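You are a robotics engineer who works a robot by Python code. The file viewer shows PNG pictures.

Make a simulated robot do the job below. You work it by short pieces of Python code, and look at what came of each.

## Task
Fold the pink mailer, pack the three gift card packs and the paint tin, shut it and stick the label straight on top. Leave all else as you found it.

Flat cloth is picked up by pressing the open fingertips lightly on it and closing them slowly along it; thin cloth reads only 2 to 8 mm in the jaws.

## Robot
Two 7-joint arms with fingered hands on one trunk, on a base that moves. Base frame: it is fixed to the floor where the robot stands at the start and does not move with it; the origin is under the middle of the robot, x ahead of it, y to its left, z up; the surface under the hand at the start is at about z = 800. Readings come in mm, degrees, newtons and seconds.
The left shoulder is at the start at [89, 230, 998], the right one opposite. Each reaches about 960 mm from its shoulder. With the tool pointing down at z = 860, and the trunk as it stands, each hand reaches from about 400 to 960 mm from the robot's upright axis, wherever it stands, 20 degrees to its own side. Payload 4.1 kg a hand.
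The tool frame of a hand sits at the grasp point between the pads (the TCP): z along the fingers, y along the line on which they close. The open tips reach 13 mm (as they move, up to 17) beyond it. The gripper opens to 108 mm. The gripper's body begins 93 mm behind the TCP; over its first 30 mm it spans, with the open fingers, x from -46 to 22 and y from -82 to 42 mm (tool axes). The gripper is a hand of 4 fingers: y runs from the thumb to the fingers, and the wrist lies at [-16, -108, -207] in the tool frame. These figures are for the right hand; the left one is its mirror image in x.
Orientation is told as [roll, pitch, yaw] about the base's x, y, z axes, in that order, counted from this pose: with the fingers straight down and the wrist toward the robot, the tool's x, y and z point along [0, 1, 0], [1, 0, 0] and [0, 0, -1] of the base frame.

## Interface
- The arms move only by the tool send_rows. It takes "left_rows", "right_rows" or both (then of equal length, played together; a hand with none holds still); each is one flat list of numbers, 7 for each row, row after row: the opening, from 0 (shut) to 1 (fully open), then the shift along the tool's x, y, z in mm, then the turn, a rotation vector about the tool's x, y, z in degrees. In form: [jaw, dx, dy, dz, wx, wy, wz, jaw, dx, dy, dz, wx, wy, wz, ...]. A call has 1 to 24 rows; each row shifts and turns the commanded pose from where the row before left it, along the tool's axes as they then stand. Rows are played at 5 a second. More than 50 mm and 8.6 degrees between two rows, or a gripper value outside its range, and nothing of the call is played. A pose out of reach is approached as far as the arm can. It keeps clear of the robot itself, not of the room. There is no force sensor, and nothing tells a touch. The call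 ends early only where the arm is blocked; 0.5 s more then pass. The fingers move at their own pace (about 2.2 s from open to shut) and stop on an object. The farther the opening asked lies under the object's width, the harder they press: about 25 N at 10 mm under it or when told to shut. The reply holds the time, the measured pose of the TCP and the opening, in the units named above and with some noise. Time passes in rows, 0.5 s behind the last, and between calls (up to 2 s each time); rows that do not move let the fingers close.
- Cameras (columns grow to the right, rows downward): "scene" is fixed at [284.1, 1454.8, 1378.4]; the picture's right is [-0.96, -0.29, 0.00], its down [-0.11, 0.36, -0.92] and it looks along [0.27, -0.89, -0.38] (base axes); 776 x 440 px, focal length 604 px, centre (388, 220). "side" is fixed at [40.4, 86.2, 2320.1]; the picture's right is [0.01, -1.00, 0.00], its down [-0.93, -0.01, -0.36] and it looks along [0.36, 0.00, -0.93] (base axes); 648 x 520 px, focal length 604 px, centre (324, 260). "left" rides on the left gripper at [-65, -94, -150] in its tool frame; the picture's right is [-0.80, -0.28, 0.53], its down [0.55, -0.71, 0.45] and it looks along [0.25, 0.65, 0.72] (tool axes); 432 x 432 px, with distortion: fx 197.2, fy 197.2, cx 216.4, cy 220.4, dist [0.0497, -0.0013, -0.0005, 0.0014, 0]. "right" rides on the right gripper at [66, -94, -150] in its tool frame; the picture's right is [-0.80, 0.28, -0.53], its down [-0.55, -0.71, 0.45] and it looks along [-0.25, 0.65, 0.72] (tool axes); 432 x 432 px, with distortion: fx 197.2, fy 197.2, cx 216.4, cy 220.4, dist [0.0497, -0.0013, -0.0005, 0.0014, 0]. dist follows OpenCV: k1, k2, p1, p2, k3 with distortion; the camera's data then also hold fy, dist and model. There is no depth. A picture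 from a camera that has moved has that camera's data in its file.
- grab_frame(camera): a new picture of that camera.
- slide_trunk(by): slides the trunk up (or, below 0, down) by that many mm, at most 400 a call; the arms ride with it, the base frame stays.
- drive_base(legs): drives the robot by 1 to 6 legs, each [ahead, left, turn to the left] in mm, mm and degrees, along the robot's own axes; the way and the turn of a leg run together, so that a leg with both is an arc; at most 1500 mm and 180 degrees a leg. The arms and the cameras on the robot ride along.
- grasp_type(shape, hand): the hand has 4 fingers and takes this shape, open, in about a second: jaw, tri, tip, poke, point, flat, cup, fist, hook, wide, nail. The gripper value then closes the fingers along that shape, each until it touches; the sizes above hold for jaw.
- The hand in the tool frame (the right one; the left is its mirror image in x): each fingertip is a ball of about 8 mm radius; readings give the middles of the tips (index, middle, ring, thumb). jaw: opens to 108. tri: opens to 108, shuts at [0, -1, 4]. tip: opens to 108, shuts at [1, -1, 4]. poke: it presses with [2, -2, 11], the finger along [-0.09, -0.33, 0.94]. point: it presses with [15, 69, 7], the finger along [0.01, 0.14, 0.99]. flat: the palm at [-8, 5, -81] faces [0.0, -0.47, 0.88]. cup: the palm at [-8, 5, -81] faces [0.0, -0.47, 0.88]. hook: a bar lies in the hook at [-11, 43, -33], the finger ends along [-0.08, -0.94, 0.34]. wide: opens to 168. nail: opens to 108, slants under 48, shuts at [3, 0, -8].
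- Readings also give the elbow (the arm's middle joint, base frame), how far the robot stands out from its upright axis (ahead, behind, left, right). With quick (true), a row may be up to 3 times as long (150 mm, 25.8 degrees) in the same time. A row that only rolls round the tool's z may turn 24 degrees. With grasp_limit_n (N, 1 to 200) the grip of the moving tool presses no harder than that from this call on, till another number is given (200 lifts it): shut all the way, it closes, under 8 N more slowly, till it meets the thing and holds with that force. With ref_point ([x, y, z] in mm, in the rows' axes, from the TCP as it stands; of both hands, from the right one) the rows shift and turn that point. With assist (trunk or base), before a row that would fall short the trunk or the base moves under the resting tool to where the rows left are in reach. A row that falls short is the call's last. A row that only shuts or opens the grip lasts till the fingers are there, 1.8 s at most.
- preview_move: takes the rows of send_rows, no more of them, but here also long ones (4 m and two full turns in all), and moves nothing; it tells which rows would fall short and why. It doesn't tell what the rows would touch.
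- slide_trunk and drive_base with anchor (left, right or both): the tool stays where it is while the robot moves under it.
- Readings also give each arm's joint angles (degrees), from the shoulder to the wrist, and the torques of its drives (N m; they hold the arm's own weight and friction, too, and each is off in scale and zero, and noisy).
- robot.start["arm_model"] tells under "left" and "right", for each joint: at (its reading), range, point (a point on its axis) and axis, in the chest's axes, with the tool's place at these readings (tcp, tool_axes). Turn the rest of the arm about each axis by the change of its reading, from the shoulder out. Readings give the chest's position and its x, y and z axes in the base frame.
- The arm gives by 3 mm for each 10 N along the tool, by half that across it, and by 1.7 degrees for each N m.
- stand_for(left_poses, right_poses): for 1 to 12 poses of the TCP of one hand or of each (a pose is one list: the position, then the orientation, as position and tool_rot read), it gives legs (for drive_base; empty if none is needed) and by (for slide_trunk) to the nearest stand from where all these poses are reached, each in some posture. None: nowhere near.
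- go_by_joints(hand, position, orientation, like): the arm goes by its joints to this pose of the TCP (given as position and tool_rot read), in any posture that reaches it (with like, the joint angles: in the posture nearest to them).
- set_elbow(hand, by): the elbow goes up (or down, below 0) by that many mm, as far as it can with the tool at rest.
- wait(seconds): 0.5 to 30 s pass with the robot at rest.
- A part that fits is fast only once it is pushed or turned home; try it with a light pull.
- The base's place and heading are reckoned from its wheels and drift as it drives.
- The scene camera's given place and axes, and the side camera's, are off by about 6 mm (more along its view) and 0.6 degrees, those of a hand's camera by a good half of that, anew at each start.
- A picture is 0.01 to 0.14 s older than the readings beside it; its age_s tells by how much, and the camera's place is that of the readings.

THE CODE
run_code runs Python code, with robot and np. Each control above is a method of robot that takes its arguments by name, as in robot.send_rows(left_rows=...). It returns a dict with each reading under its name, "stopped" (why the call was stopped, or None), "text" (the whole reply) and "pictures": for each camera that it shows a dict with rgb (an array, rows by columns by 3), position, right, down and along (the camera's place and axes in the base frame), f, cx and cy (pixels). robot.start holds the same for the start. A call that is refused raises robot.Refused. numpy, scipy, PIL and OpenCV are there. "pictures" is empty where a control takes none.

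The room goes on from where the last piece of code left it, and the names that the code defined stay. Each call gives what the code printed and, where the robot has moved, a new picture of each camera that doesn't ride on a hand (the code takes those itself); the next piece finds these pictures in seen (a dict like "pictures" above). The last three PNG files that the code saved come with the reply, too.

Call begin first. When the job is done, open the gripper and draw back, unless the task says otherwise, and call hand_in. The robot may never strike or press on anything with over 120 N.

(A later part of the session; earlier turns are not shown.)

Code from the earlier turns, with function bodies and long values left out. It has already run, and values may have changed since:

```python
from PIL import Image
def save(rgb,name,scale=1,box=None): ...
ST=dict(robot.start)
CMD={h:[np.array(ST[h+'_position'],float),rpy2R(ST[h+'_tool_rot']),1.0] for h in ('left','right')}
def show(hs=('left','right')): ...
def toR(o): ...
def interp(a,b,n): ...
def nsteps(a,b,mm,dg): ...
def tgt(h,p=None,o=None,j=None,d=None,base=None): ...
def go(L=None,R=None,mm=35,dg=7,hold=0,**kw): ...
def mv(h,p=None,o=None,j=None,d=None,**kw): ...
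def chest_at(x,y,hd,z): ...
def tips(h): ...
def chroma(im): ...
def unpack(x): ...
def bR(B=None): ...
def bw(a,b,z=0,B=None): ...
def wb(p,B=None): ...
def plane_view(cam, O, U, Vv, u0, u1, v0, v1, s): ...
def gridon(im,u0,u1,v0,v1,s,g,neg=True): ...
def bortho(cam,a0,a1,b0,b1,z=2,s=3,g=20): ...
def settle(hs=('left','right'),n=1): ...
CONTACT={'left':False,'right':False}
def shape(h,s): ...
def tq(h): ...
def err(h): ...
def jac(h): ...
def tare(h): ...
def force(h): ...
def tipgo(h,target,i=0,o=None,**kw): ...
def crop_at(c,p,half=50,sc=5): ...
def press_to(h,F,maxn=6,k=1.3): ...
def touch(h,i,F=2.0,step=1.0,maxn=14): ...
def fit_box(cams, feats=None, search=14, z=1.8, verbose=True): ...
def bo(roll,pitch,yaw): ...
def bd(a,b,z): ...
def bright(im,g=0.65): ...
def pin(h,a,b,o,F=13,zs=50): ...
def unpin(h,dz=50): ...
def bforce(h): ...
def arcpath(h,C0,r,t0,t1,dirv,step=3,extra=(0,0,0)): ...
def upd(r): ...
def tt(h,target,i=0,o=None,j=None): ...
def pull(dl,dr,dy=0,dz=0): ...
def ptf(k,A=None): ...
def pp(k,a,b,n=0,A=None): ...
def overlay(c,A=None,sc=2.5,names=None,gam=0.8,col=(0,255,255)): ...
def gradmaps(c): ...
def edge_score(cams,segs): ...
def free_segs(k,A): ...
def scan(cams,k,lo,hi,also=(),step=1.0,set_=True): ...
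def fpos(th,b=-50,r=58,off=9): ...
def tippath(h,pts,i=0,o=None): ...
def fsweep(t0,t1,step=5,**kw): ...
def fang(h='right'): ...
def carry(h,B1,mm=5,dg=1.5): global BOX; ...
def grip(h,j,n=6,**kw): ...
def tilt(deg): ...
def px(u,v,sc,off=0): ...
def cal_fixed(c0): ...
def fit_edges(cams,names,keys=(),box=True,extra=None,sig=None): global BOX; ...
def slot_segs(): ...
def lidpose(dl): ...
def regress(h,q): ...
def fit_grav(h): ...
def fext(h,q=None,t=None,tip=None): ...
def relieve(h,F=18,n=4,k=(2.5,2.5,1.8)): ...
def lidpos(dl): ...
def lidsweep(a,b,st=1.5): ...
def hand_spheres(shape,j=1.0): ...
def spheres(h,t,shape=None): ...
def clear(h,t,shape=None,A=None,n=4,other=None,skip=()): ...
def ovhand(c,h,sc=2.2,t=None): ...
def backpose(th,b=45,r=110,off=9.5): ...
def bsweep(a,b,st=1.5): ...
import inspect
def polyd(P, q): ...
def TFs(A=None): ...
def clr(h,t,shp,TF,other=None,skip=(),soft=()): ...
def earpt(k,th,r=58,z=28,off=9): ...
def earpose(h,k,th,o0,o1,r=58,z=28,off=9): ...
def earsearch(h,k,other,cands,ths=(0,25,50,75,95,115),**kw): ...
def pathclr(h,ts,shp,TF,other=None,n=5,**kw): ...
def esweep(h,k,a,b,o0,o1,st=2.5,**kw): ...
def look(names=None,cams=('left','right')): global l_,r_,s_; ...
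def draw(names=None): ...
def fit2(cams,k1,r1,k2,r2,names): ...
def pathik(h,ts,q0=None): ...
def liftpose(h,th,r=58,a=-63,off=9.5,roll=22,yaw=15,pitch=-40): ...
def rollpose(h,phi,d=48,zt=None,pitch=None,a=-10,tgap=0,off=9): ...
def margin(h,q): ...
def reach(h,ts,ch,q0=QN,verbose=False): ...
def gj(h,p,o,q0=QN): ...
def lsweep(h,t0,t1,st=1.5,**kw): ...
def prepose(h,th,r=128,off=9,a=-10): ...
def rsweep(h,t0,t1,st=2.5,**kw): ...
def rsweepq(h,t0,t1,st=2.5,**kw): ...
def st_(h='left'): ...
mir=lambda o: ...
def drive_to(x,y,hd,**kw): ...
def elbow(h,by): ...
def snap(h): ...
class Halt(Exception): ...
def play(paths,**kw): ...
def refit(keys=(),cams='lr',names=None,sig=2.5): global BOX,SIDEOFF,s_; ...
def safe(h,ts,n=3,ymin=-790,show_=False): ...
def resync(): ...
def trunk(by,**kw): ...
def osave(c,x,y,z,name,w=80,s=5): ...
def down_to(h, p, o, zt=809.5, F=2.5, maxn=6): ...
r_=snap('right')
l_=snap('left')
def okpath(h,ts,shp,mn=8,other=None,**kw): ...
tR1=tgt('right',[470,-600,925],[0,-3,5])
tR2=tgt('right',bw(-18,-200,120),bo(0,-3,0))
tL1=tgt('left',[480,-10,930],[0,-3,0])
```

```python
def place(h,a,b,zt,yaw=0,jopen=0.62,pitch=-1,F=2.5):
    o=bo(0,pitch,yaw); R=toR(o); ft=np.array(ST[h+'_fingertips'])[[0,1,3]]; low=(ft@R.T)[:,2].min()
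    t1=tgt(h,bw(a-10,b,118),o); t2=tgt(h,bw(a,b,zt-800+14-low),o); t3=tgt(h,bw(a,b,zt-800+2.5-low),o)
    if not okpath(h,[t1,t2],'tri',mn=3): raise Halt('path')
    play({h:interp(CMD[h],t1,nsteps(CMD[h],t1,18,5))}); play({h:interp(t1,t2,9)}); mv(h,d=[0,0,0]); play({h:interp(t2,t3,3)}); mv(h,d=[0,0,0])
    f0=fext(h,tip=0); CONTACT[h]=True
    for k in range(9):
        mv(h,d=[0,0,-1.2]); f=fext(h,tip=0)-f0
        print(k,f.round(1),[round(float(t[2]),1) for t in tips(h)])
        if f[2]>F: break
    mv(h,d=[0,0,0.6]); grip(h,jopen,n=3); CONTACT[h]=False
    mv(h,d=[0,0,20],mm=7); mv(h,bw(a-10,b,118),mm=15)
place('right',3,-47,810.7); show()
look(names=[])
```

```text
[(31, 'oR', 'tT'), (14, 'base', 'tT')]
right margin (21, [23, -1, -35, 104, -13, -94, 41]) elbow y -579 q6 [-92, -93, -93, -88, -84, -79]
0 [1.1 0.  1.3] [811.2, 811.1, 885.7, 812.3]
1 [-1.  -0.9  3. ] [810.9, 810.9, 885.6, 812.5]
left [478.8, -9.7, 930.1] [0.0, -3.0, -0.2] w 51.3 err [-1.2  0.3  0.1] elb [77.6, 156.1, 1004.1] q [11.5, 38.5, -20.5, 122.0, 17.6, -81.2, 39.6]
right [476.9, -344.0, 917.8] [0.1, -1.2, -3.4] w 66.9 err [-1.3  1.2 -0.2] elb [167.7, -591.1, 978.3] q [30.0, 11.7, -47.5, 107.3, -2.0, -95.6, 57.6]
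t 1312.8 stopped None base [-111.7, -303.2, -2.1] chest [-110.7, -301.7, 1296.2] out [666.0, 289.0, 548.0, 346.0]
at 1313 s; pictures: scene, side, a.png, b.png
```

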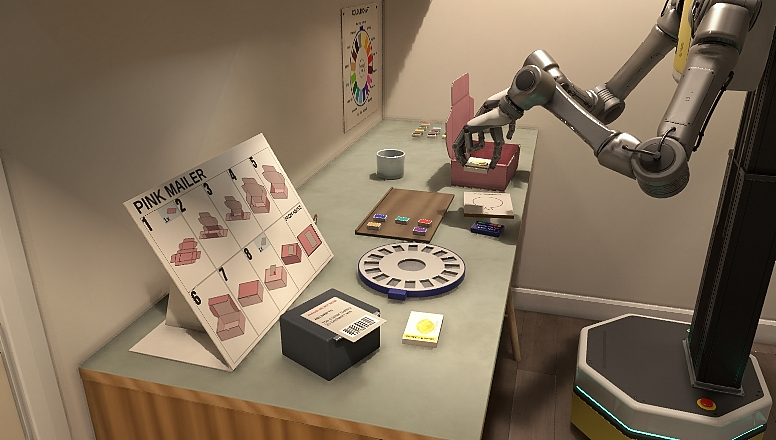

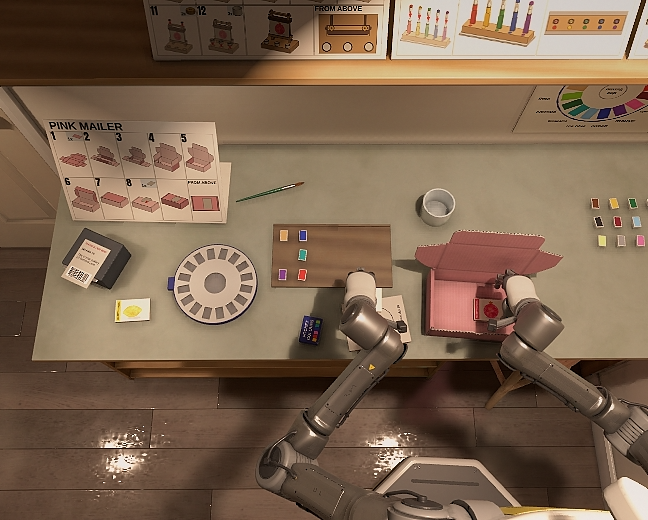

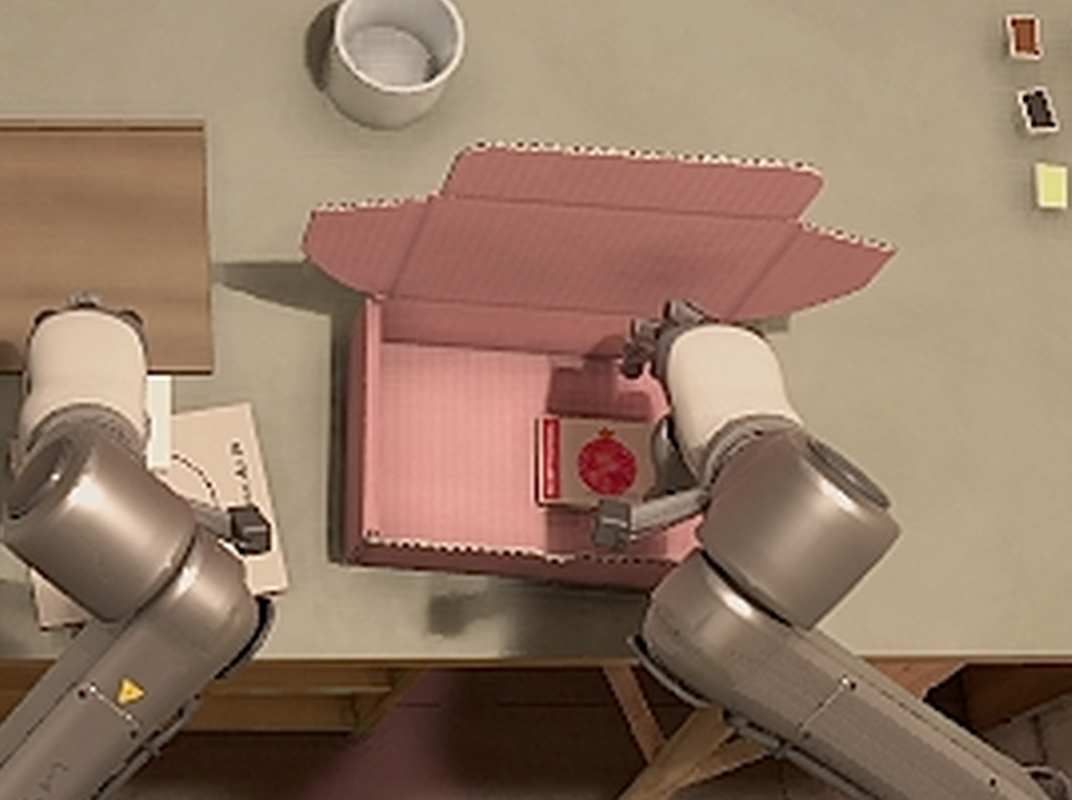

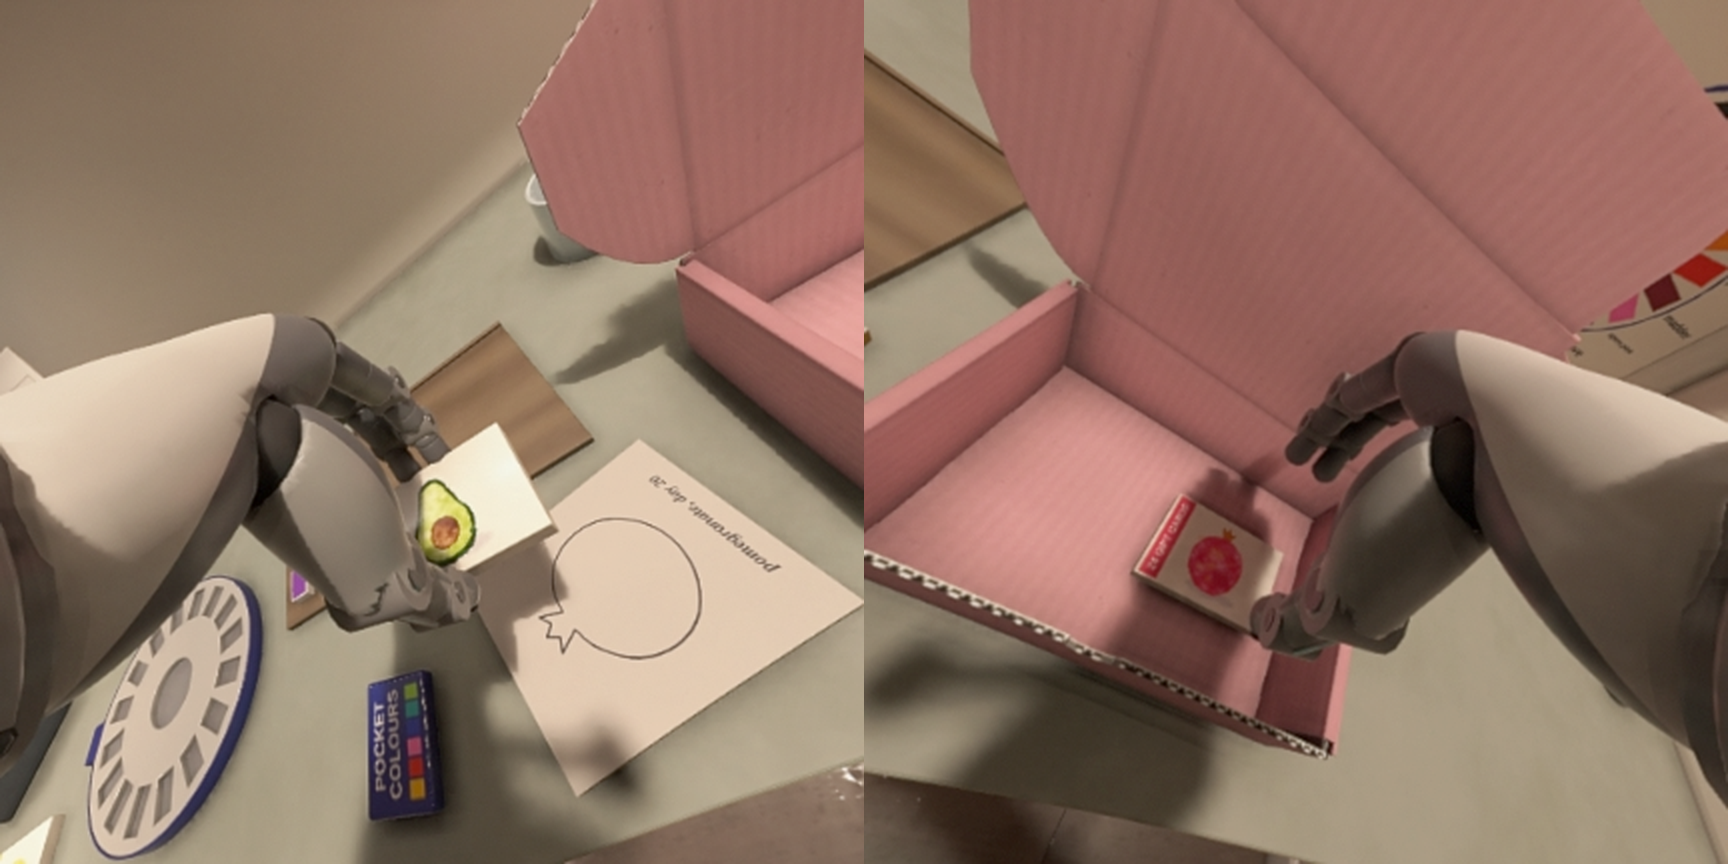

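```python
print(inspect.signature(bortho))
Image.fromarray(np.array(bortho(r_,-80,80,-120,120,13,5,20))).save('c.png')
tR=tgt('right',bw(-30,-230,125),bo(0,-5,0))
if okpath('right',[tR],'tri'): go(R=tR,mm=20)
tL=tgt('left',bw(-20,190,125),bo(0,-2,0))
if okpath('left',[tL],'tri'): go(L=tL,mm=20)
place('left',3,49,811.5); show()
l_=snap('left'); Image.fromarray(np.array(bortho(l_,-80,80,-120,120,13,5,20))).save('b.png')
```

```text
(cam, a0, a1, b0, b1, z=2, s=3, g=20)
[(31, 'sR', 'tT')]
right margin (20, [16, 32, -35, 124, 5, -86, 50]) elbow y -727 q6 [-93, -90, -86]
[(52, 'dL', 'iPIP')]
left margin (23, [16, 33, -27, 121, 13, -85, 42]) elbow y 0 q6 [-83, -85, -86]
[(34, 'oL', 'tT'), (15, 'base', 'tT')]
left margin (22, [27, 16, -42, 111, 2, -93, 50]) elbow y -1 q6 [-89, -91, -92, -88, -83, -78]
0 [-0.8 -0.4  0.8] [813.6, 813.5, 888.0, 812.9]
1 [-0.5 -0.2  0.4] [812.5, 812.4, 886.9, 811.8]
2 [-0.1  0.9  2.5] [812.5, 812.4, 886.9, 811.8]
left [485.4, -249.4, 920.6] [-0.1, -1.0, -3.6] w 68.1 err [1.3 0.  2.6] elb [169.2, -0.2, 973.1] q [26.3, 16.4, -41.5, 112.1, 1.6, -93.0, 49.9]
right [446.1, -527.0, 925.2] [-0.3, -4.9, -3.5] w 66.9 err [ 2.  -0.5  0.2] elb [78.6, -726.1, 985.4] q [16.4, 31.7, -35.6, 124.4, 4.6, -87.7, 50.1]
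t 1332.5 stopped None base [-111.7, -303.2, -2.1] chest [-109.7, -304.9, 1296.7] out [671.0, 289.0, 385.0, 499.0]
at 1332 s; pictures: scene, side, c.png, b.png
```

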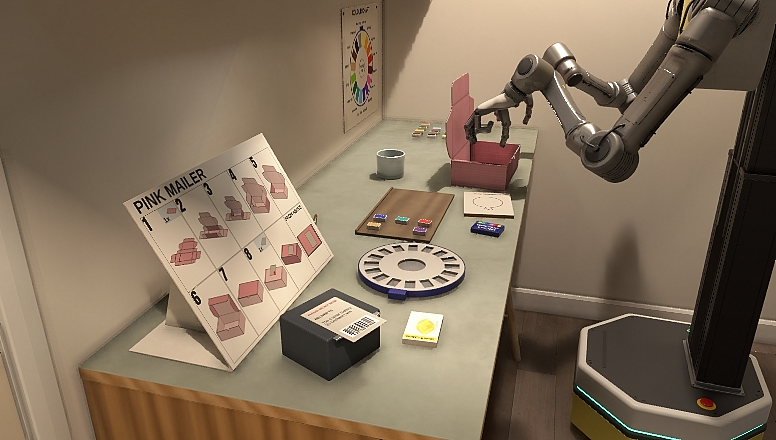

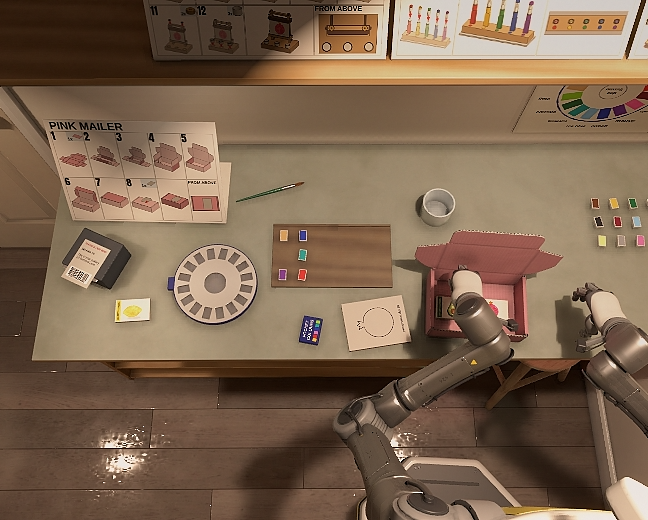

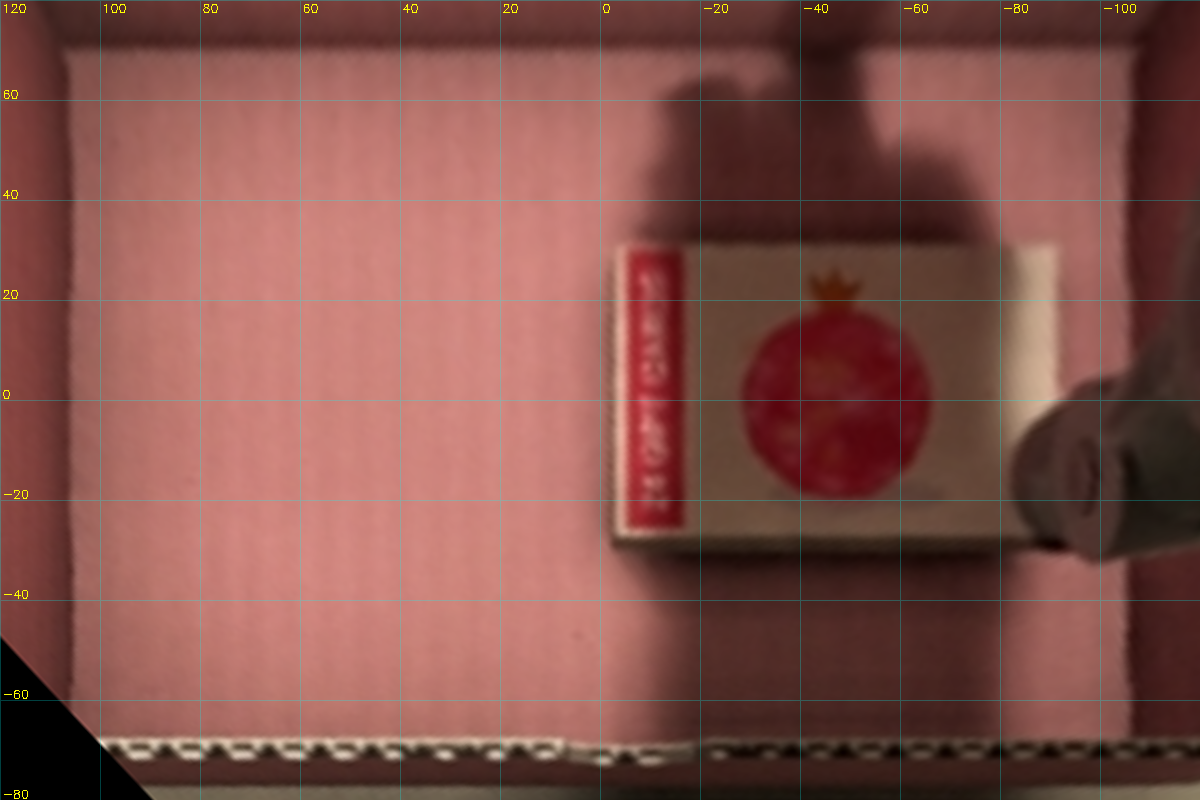

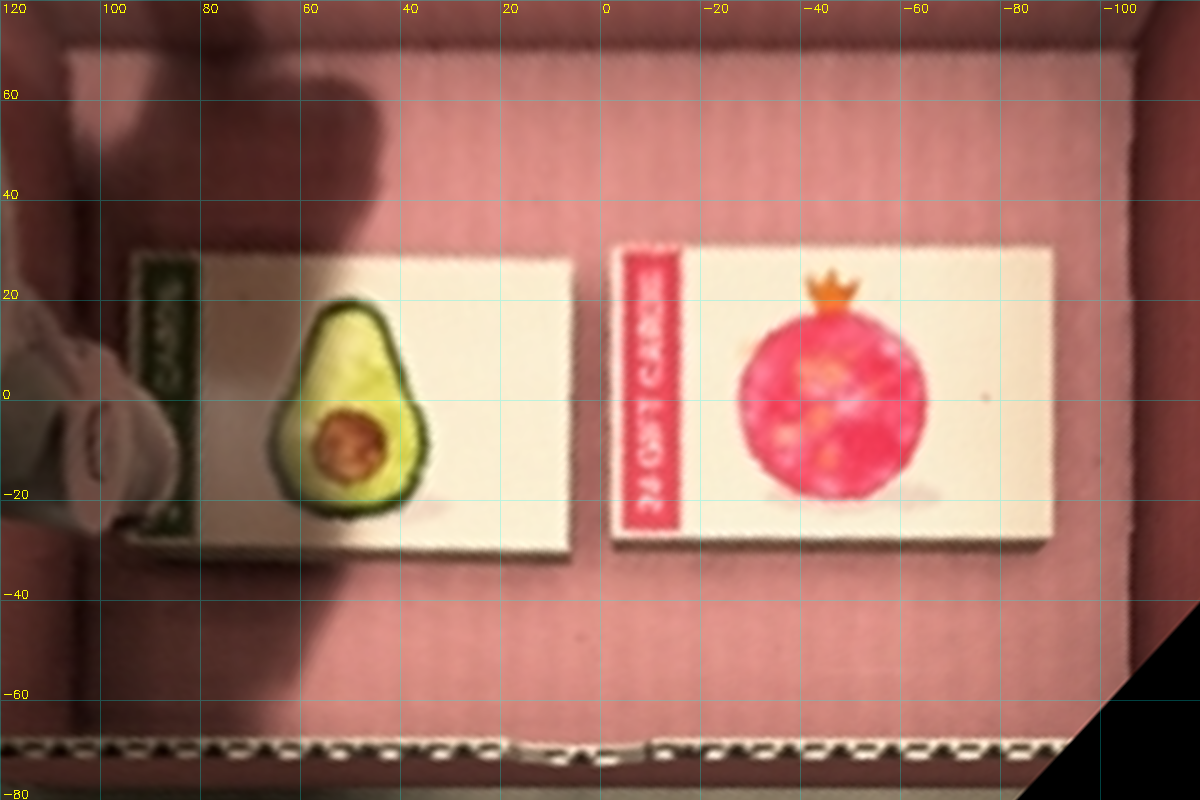

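```python
t1=tgt('left',bw(-20,200,125),bo(0,-2,-10)); t2=tgt('left',[440,60,910],[0,-2,-55]); t3=tgt('left',[424,135,885],[0,-1,-98])
if okpath('left',[t1,t2,t3],'tri'):
    go(L=t1); go(L=t2); la=snap('left'); go(L=t3); go(L=t3); lb=snap('left'); show()
    Image.fromarray(np.vstack([np.hstack([osave(c,422,121,z,'',w=60,s=5) for c in (la,lb)]) for z in (812,818)])).save('a.png')
    Image.fromarray(np.hstack([bright(la['rgb'],0.8),bright(lb['rgb'],0.8)])).resize((1728,864),Image.LANCZOS).save('b.png')
```

```text
[(30, 'lid', 'mPIP'), (62, 'dL', 'iPIP'), (72, 'table', 'tT')]
left margin (23, [13, 45, -23, 121, 37, -70, 18]) elbow y 0 q6 [-89, -85, -80, -69, -62, -64, -71, -80, -90]
left [424.4, 134.9, 885.8] [-0.1, -1.1, -97.8] w 68.1 err [ 0.4 -0.1  0.8] elb [112.3, 256.8, 1143.4] q [21.6, 63.4, -21.6, 87.8, 104.0, -85.0, -83.7]
right [445.8, -524.6, 925.5] [-0.4, -4.7, -3.5] w 66.9 err [1.7 1.9 0.5] elb [78.6, -726.1, 985.4] q [16.4, 31.7, -35.6, 124.4, 4.6, -87.7, 50.1]
t 1339.1 stopped None base [-111.7, -303.2, -2.1] chest [-108.4, -302.0, 1297.2] out [638.0, 289.0, 644.0, 498.0]
at 1339 s; pictures: scene, side, a.png, b.png
```

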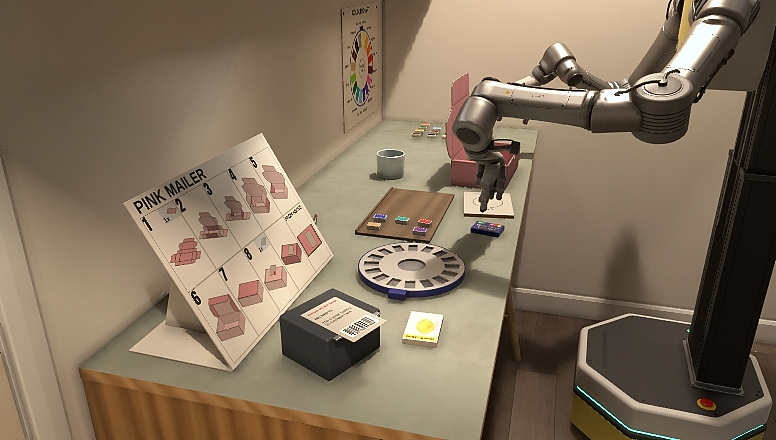

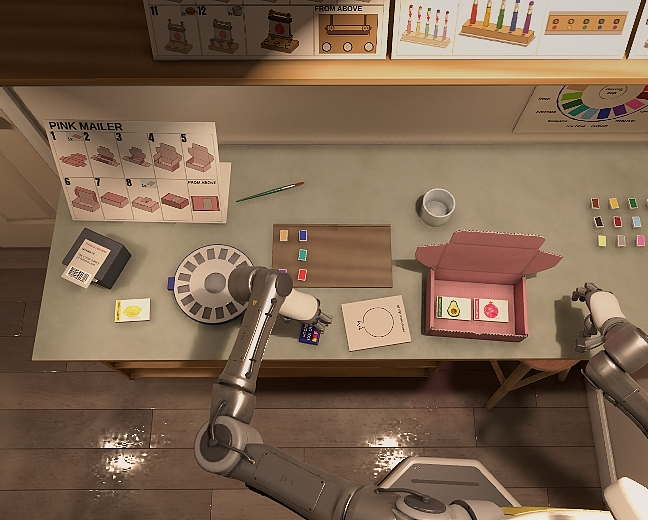

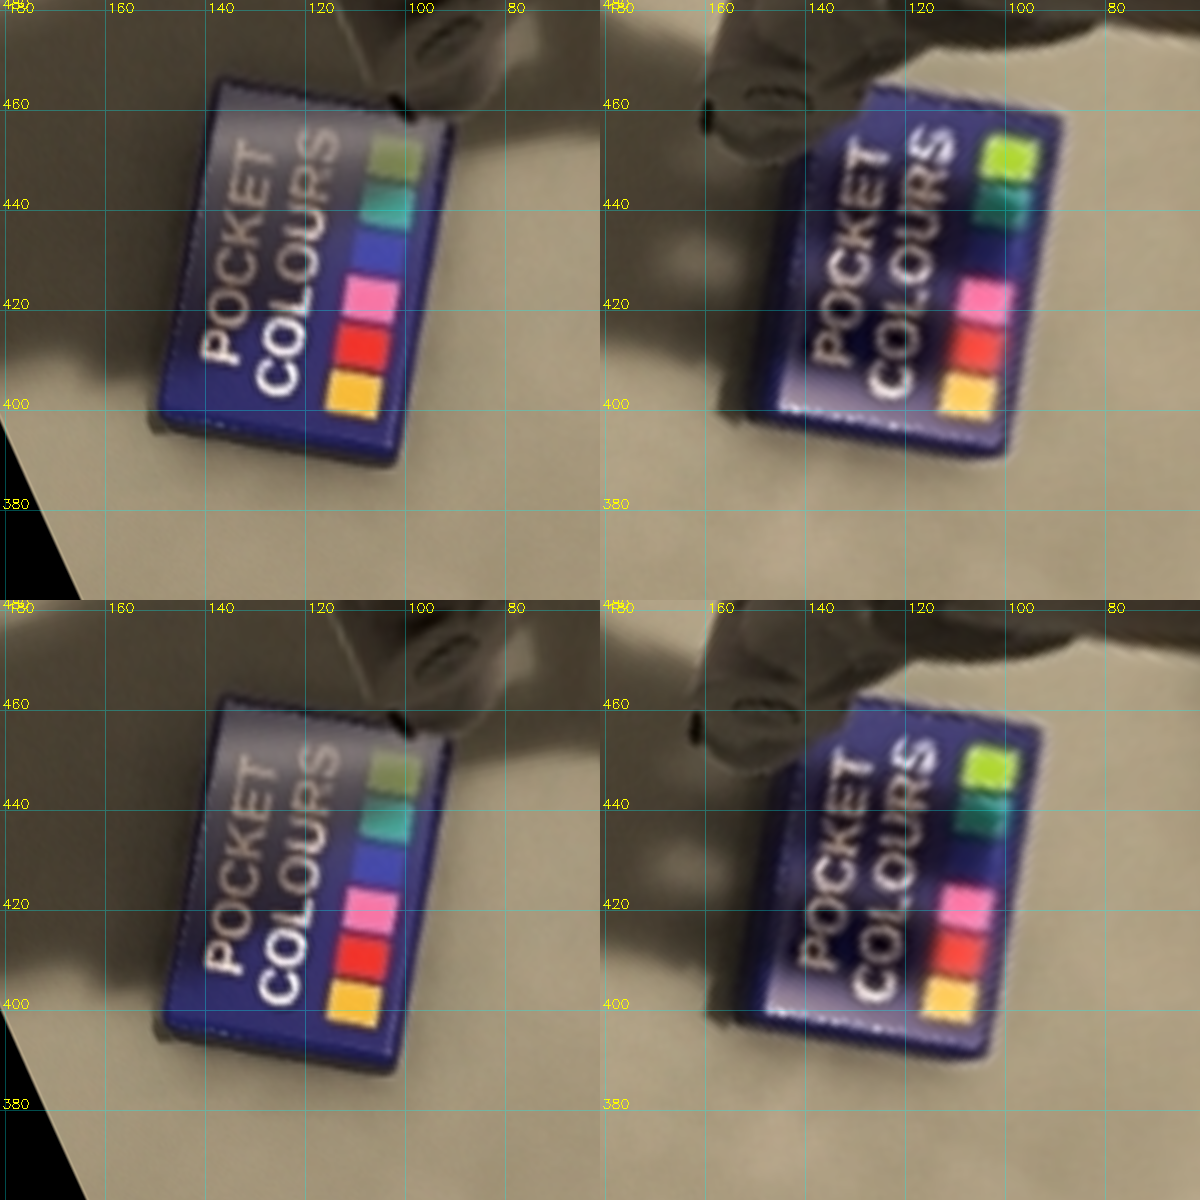

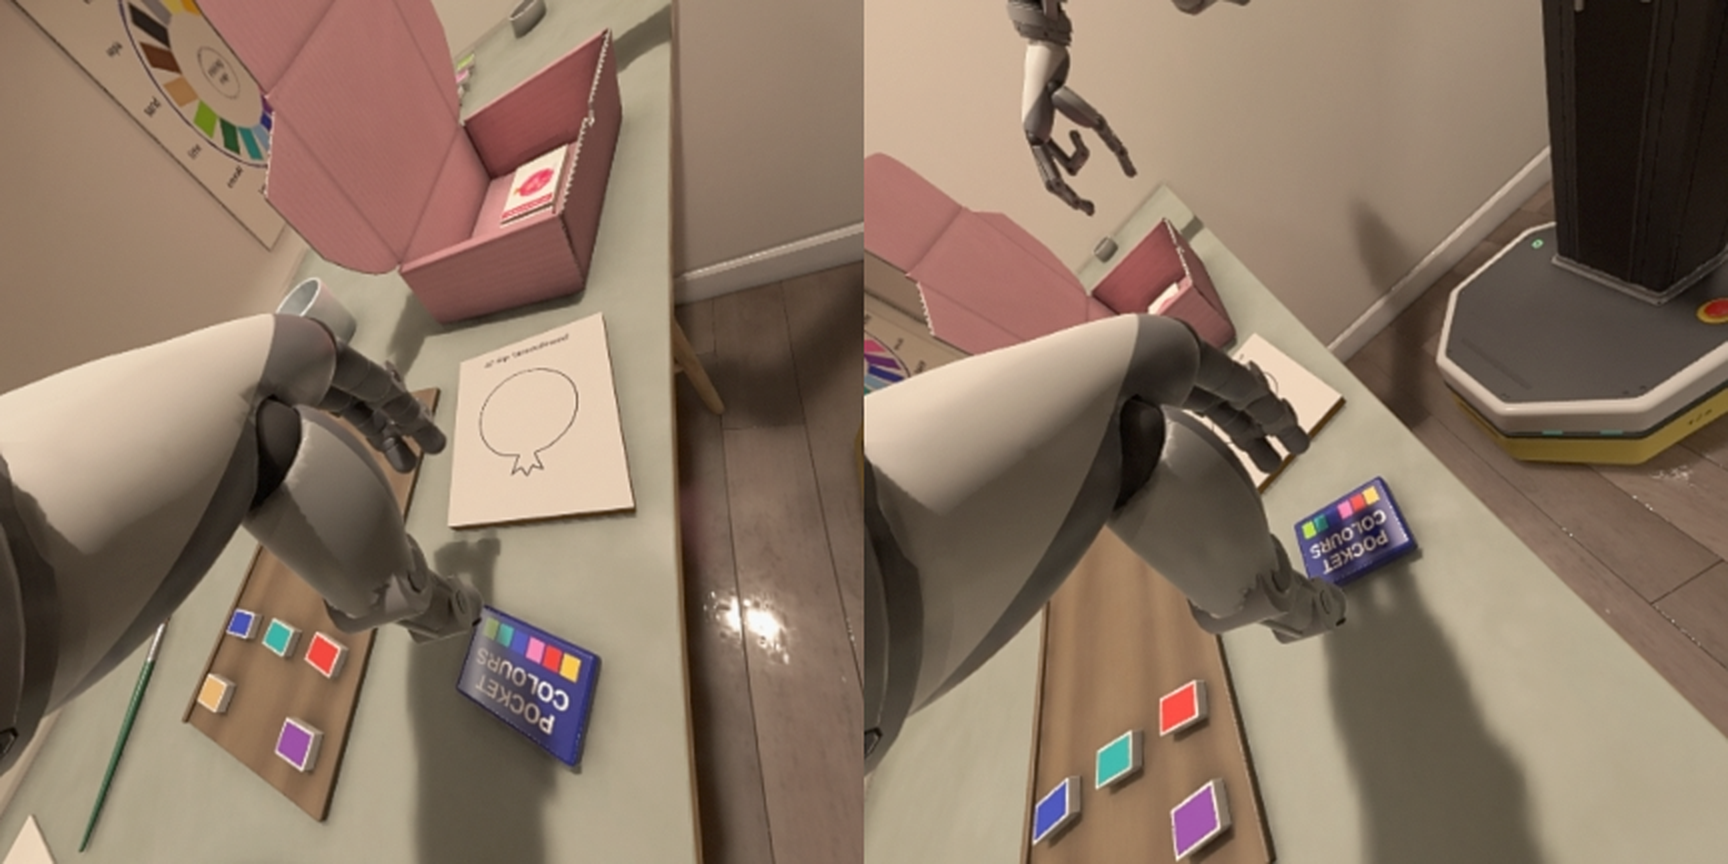

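```python
mv('left',[429,119.5,860],[0,-1,-100],j=0.62)
down_to('left',[429,119.5],[0,-1,-100],zt=809,maxn=4)
mv('left',d=[0,0,1.2])
print(grip('left',0.3,grasp_limit_n=14), ST['left_fingertips'], fext('left',tip=0))
ZT=tips('left')[0][2]; print(ZT)
mv('left',d=[0,0,20],mm=5); print(ST['left_gripper_width']); CONTACT['left']=False
l_=snap('left'); save(bright(l_['rgb'],0.8),'a.png',4,(130,130,400,380))
```

```text
left 0 [-0.7  0.4  1. ] [810.1, 809.6, 873.3, 810.8]
left 1 [-0.3  1.1  4.4] [809.8, 809.3, 873.3, 810.0]
44.6 [[-9.4, 30.2, 4.4], [10.2, 29.0, 3.0], [26.4, -3.6, -70.9], [3.0, -31.8, 3.3]] [ 0.2 -0.3 -0.8]
809.7241760946737
44.6
at 1349 s; pictures: scene, side, a.png
```

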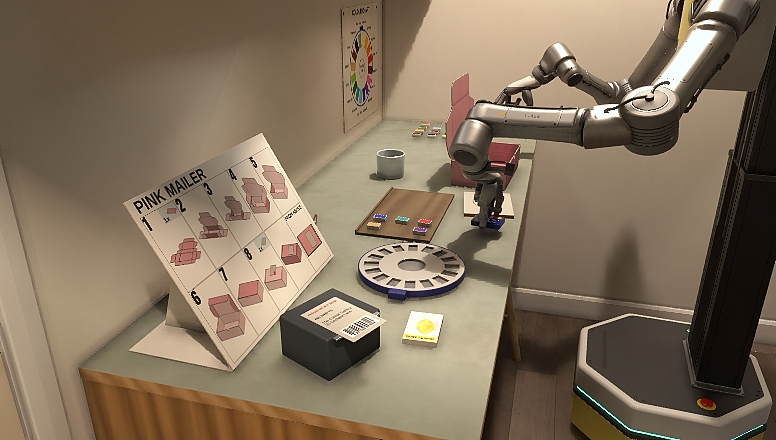

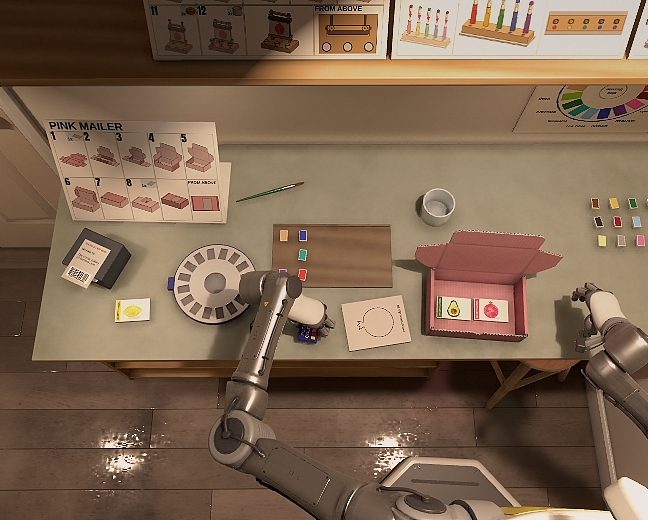

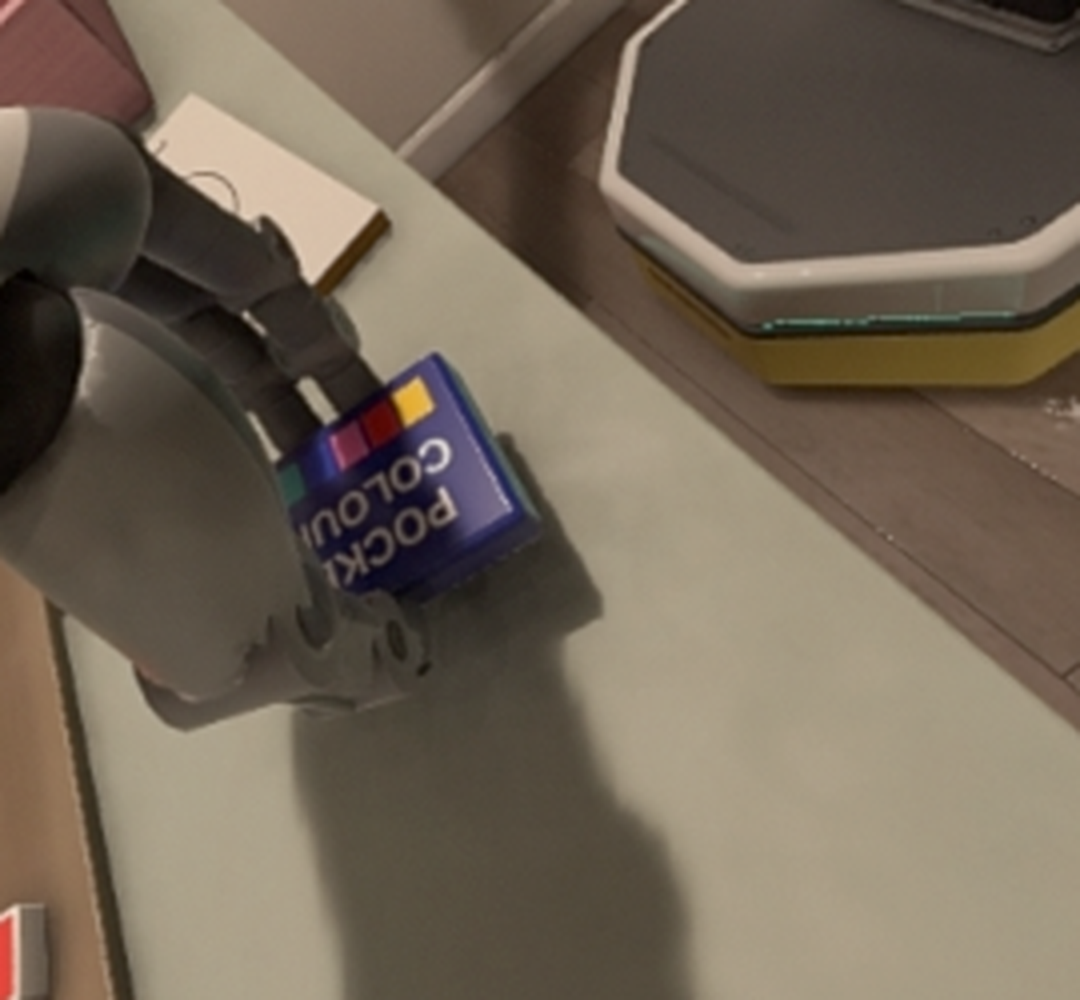

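```python
tR=tgt('right',[520,-610,930],[0,-5,-3])
if okpath('right',[tR],'tri'): go(R=tR,mm=15)
t1=tgt('left',[440,90,900],[0,-1,-85]); t2=tgt('left',[470,-20,920],[0,-1,-40]); t3=tgt('left',bw(-20,190,122),bo(0,-1,0))
if okpath('left',[t1,t2,t3],'tri'):
    go(L=t1,mm=15); go(L=t2,mm=20); go(L=t3,mm=20)
    place('left',3,-44,822.5,jopen=0.55); show()
    l_=snap('left'); Image.fromarray(np.array(bortho(l_,-80,80,-120,120,20,5,20))).save('b.png')
```

```text
[(70, 'dR', 'iPIP')]
right margin (23, [17, 34, -32, 121, 9, -83, 48]) elbow y -762 q6 [-82, -79, -75]
right elbow [75.1, -712.6, 972.9] [15.5, 28.0, -24.2, 118.8, 8.6, -83.5, 38.2]
[(32, 'table', 'tT'), (91, 'table', 'tT'), (55, 'dL', 'iPIP')]
left margin (22, [16, 35, -24, 122, 24, -82, 29]) elbow y 0 q6 [-81, -78, -76, -67, -64, -67, -74, -81, -89]
[(41, 'lid', 'mPIP'), (28, 'lid', 'mPIP')]
left margin (19, [33, 9, -50, 104, -1, -96, 58]) elbow y -62 q6 [-92, -95, -96, -92, -88, -84]
0 [ 0.4 -1.2 -0.7] [833.4, 835.0, 908.8, 834.5]
1 [-0.9  0.5  0. ] [833.9, 835.5, 909.3, 835.0]
2 [-0.6 -0.4 -0.2] [831.7, 833.2, 907.1, 832.8]
3 [-0.3  0.3  0.3] [831.0, 832.6, 906.4, 832.1]
4 [-0.6  0.4 -0. ] [828.9, 830.5, 904.4, 830.1]
5 [-0.8  0.2 -0.1] [828.8, 829.5, 903.6, 829.3]
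6 [-0.1  0.1 -0.4] [826.4, 826.6, 901.2, 827.6]
7 [-1.2  0.8  0.1] [825.7, 825.8, 900.4, 826.7]
8 [-1.1  0.4  0.4] [825.5, 826.3, 900.9, 827.2]
left [479.6, -343.1, 929.6] [0.1, -1.1, -3.6] w 59.0 err [ 1.2 -0.9  1.9] elb [225.1, -36.5, 1010.5] q [37.3, 13.7, -54.5, 106.3, 4.4, -96.0, 64.6]
right [520.1, -611.7, 929.9] [-0.2, -5.4, -3.0] w 66.9 err [ 0.1 -1.7 -0.1] elb [99.8, -725.5, 988.0] q [18.9, 30.7, -20.8, 111.9, 13.7, -79.4, 34.9]
t 1377.5 stopped None base [-111.7, -303.2, -2.1] chest [-108.0, -305.6, 1296.2] out [715.0, 289.0, 345.0, 497.0]
at 1378 s; pictures: scene, side, b.png
```

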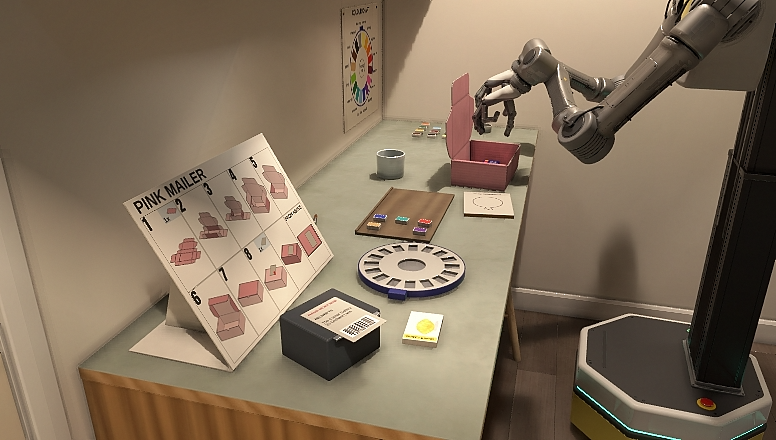

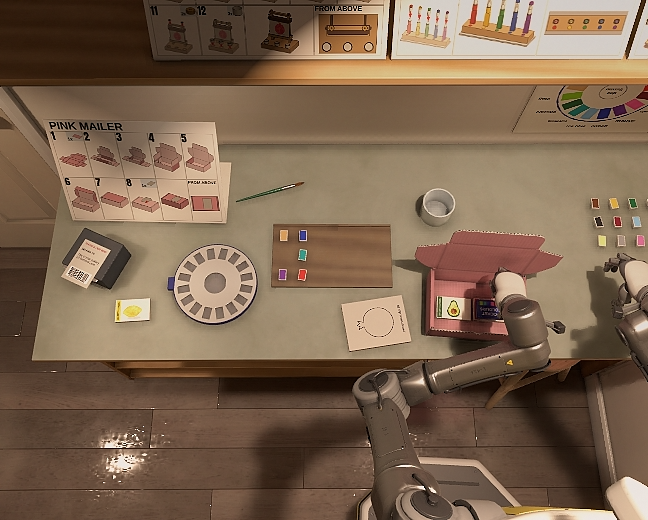

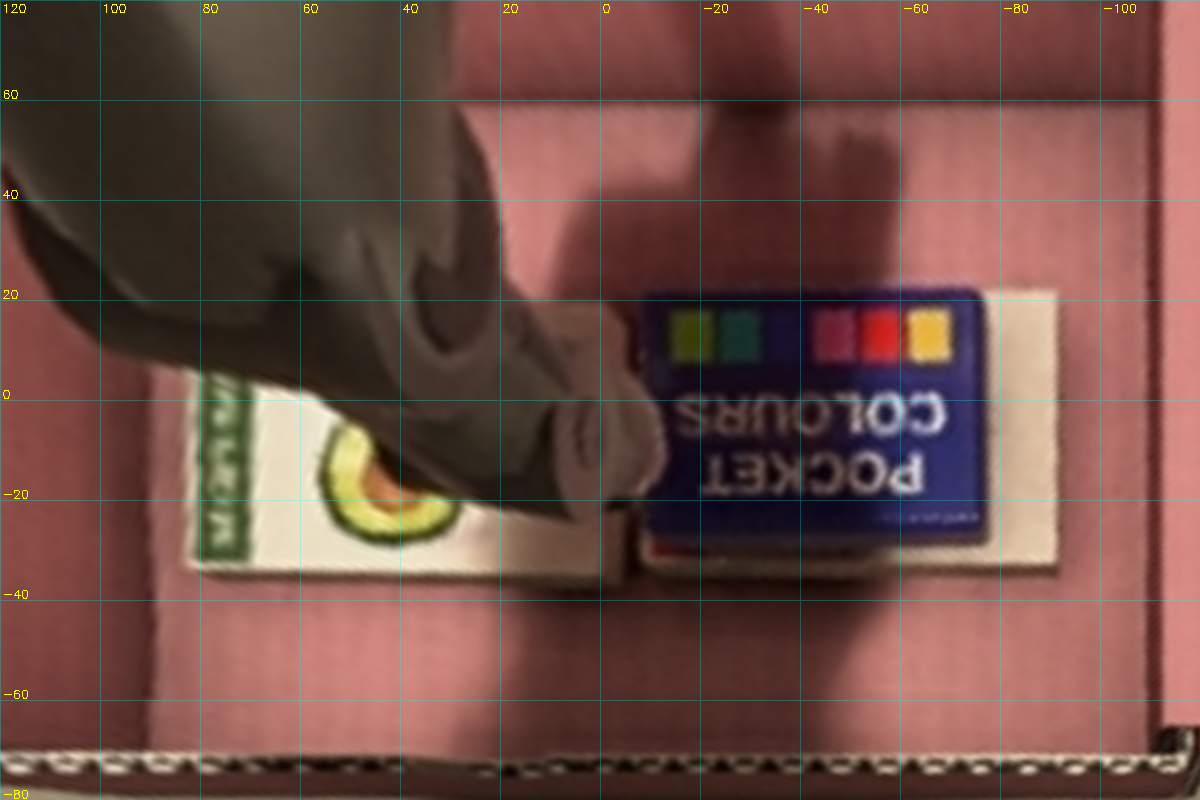

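```python
ZT=800.; print(bw(0,0,0))
Image.fromarray(np.array(bortho(l_,-80,80,-120,120,27,5,20))).save('b.png')
for x,y,hd in [(-110,150,0),(-110,250,0),(-110,330,0)]:
    ch=chest_at(x,y,hd,1297)
    print(x,y,hd,reach('left',[tgt('left',[466,585,900],[0,-1,3]),tgt('left',[466,585,812],[0,-1,3])],ch,verbose=True))
```

```text
[ 488.1 -298.7  800. ]
-110 150 0 (31, [([6, 43, -9, 113, 28, -71, 28], [28, 649, 1020]), ([4, 38, -13, 102, 23, -60, 25], [15, 622, 994])])
-110 250 0 (26, [([9, 35, -17, 118, 17, -80, 34], [52, 699, 986]), ([5, 31, -20, 107, 11, -67, 33], [28, 678, 968])])
-110 330 0 (26, [([12, 27, -24, 118, 8, -86, 38], [75, 728, 965]), ([8, 25, -27, 108, 3, -72, 39], [44, 716, 951])])
at 1378 s; pictures: b.png
```

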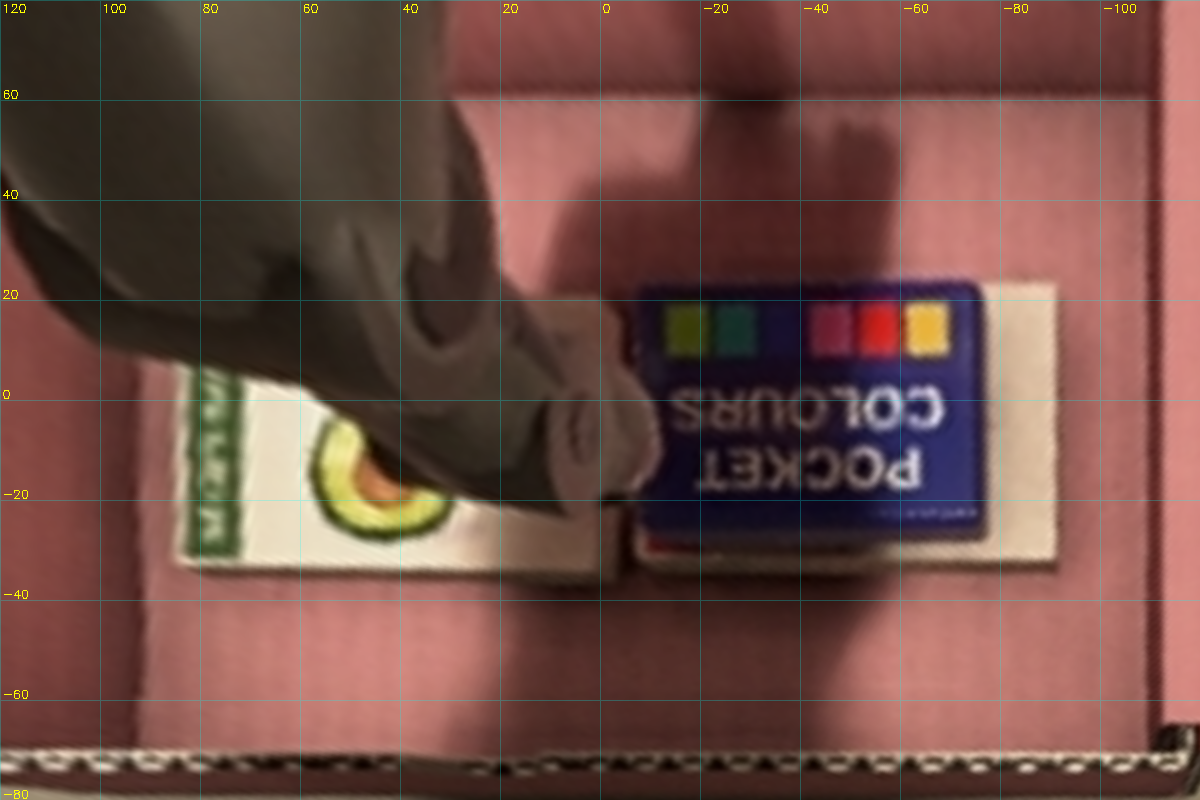

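```python
tL0=tgt('left',bw(-25,60,125),bo(0,-3,0)); tL=tgt('left',[445,20,930],[0,-3,0],0.71); tR=tgt('right',[440,-560,925],[0,-8,0])
if okpath('left',[tL0,tL],'tri') and okpath('right',[tR],'tri'):
    go(L=tL0,mm=25); go(L=tL); go(R=tR,mm=15); show()
    drive_to(-112,200,-2.1); show()
    l_=snap('left'); s_=snap('side')
    Image.fromarray(np.hstack([osave(c,466,585,811,'',w=70,s=5) for c in (l_,s_)])).save('a.png')
```

```text
[(35, 'lid', 'mPIP'), (36, 'sL', 'tT')]
left margin (17, [16, 46, -36, 127, 14, -81, 56]) elbow y -8 q6 [-95, -93, -92, -88, -81, -72]
[(93, 'dR', 'iPIP')]
right margin (19, [9, 28, -26, 125, 5, -81, 37]) elbow y -724 q6 [-80, -80, -81]
left [446.6, 19.0, 932.0] [-0.4, -2.9, 0.1] w 75.9 err [ 1.6 -1.   2. ] elb [53.7, 233.2, 1074.1] q [8.9, 55.2, -27.8, 126.9, 21.7, -72.3, 53.2]
right [440.6, -560.7, 925.2] [-0.3, -8.0, 0.0] w 66.9 err [ 0.6 -0.7  0.2] elb [33.9, -714.5, 962.8] q [9.4, 28.4, -25.4, 125.5, 5.2, -81.4, 36.7]
t 1384.8 stopped None base [-111.7, -303.2, -2.1] chest [-111.4, -302.0, 1296.1] out [634.0, 289.0, 627.0, 485.0]
drive None [-108.7, 198.7, -3.0]
left [458.7, 509.9, 929.5] [-0.4, -2.9, -0.9] w 75.9 err [0. 0. 0.] elb [69.6, 733.6, 1071.3] q [8.9, 55.2, -27.8, 126.9, 21.7, -72.3, 53.2]
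right [443.3, -70.5, 925.9] [-0.1, -8.3, -1.1] w 66.9 err [0. 0. 0.] elb [31.0, -215.6, 964.6] q [9.2, 28.4, -25.3, 125.6, 5.0, -80.9, 36.8]
t 1388.1 stopped None base [-108.7, 198.7, -3.0] chest [-104.0, 199.2, 1296.8] out [634.0, 289.0, 628.0, 485.0]
at 1388 s; pictures: scene, side, a.png
```

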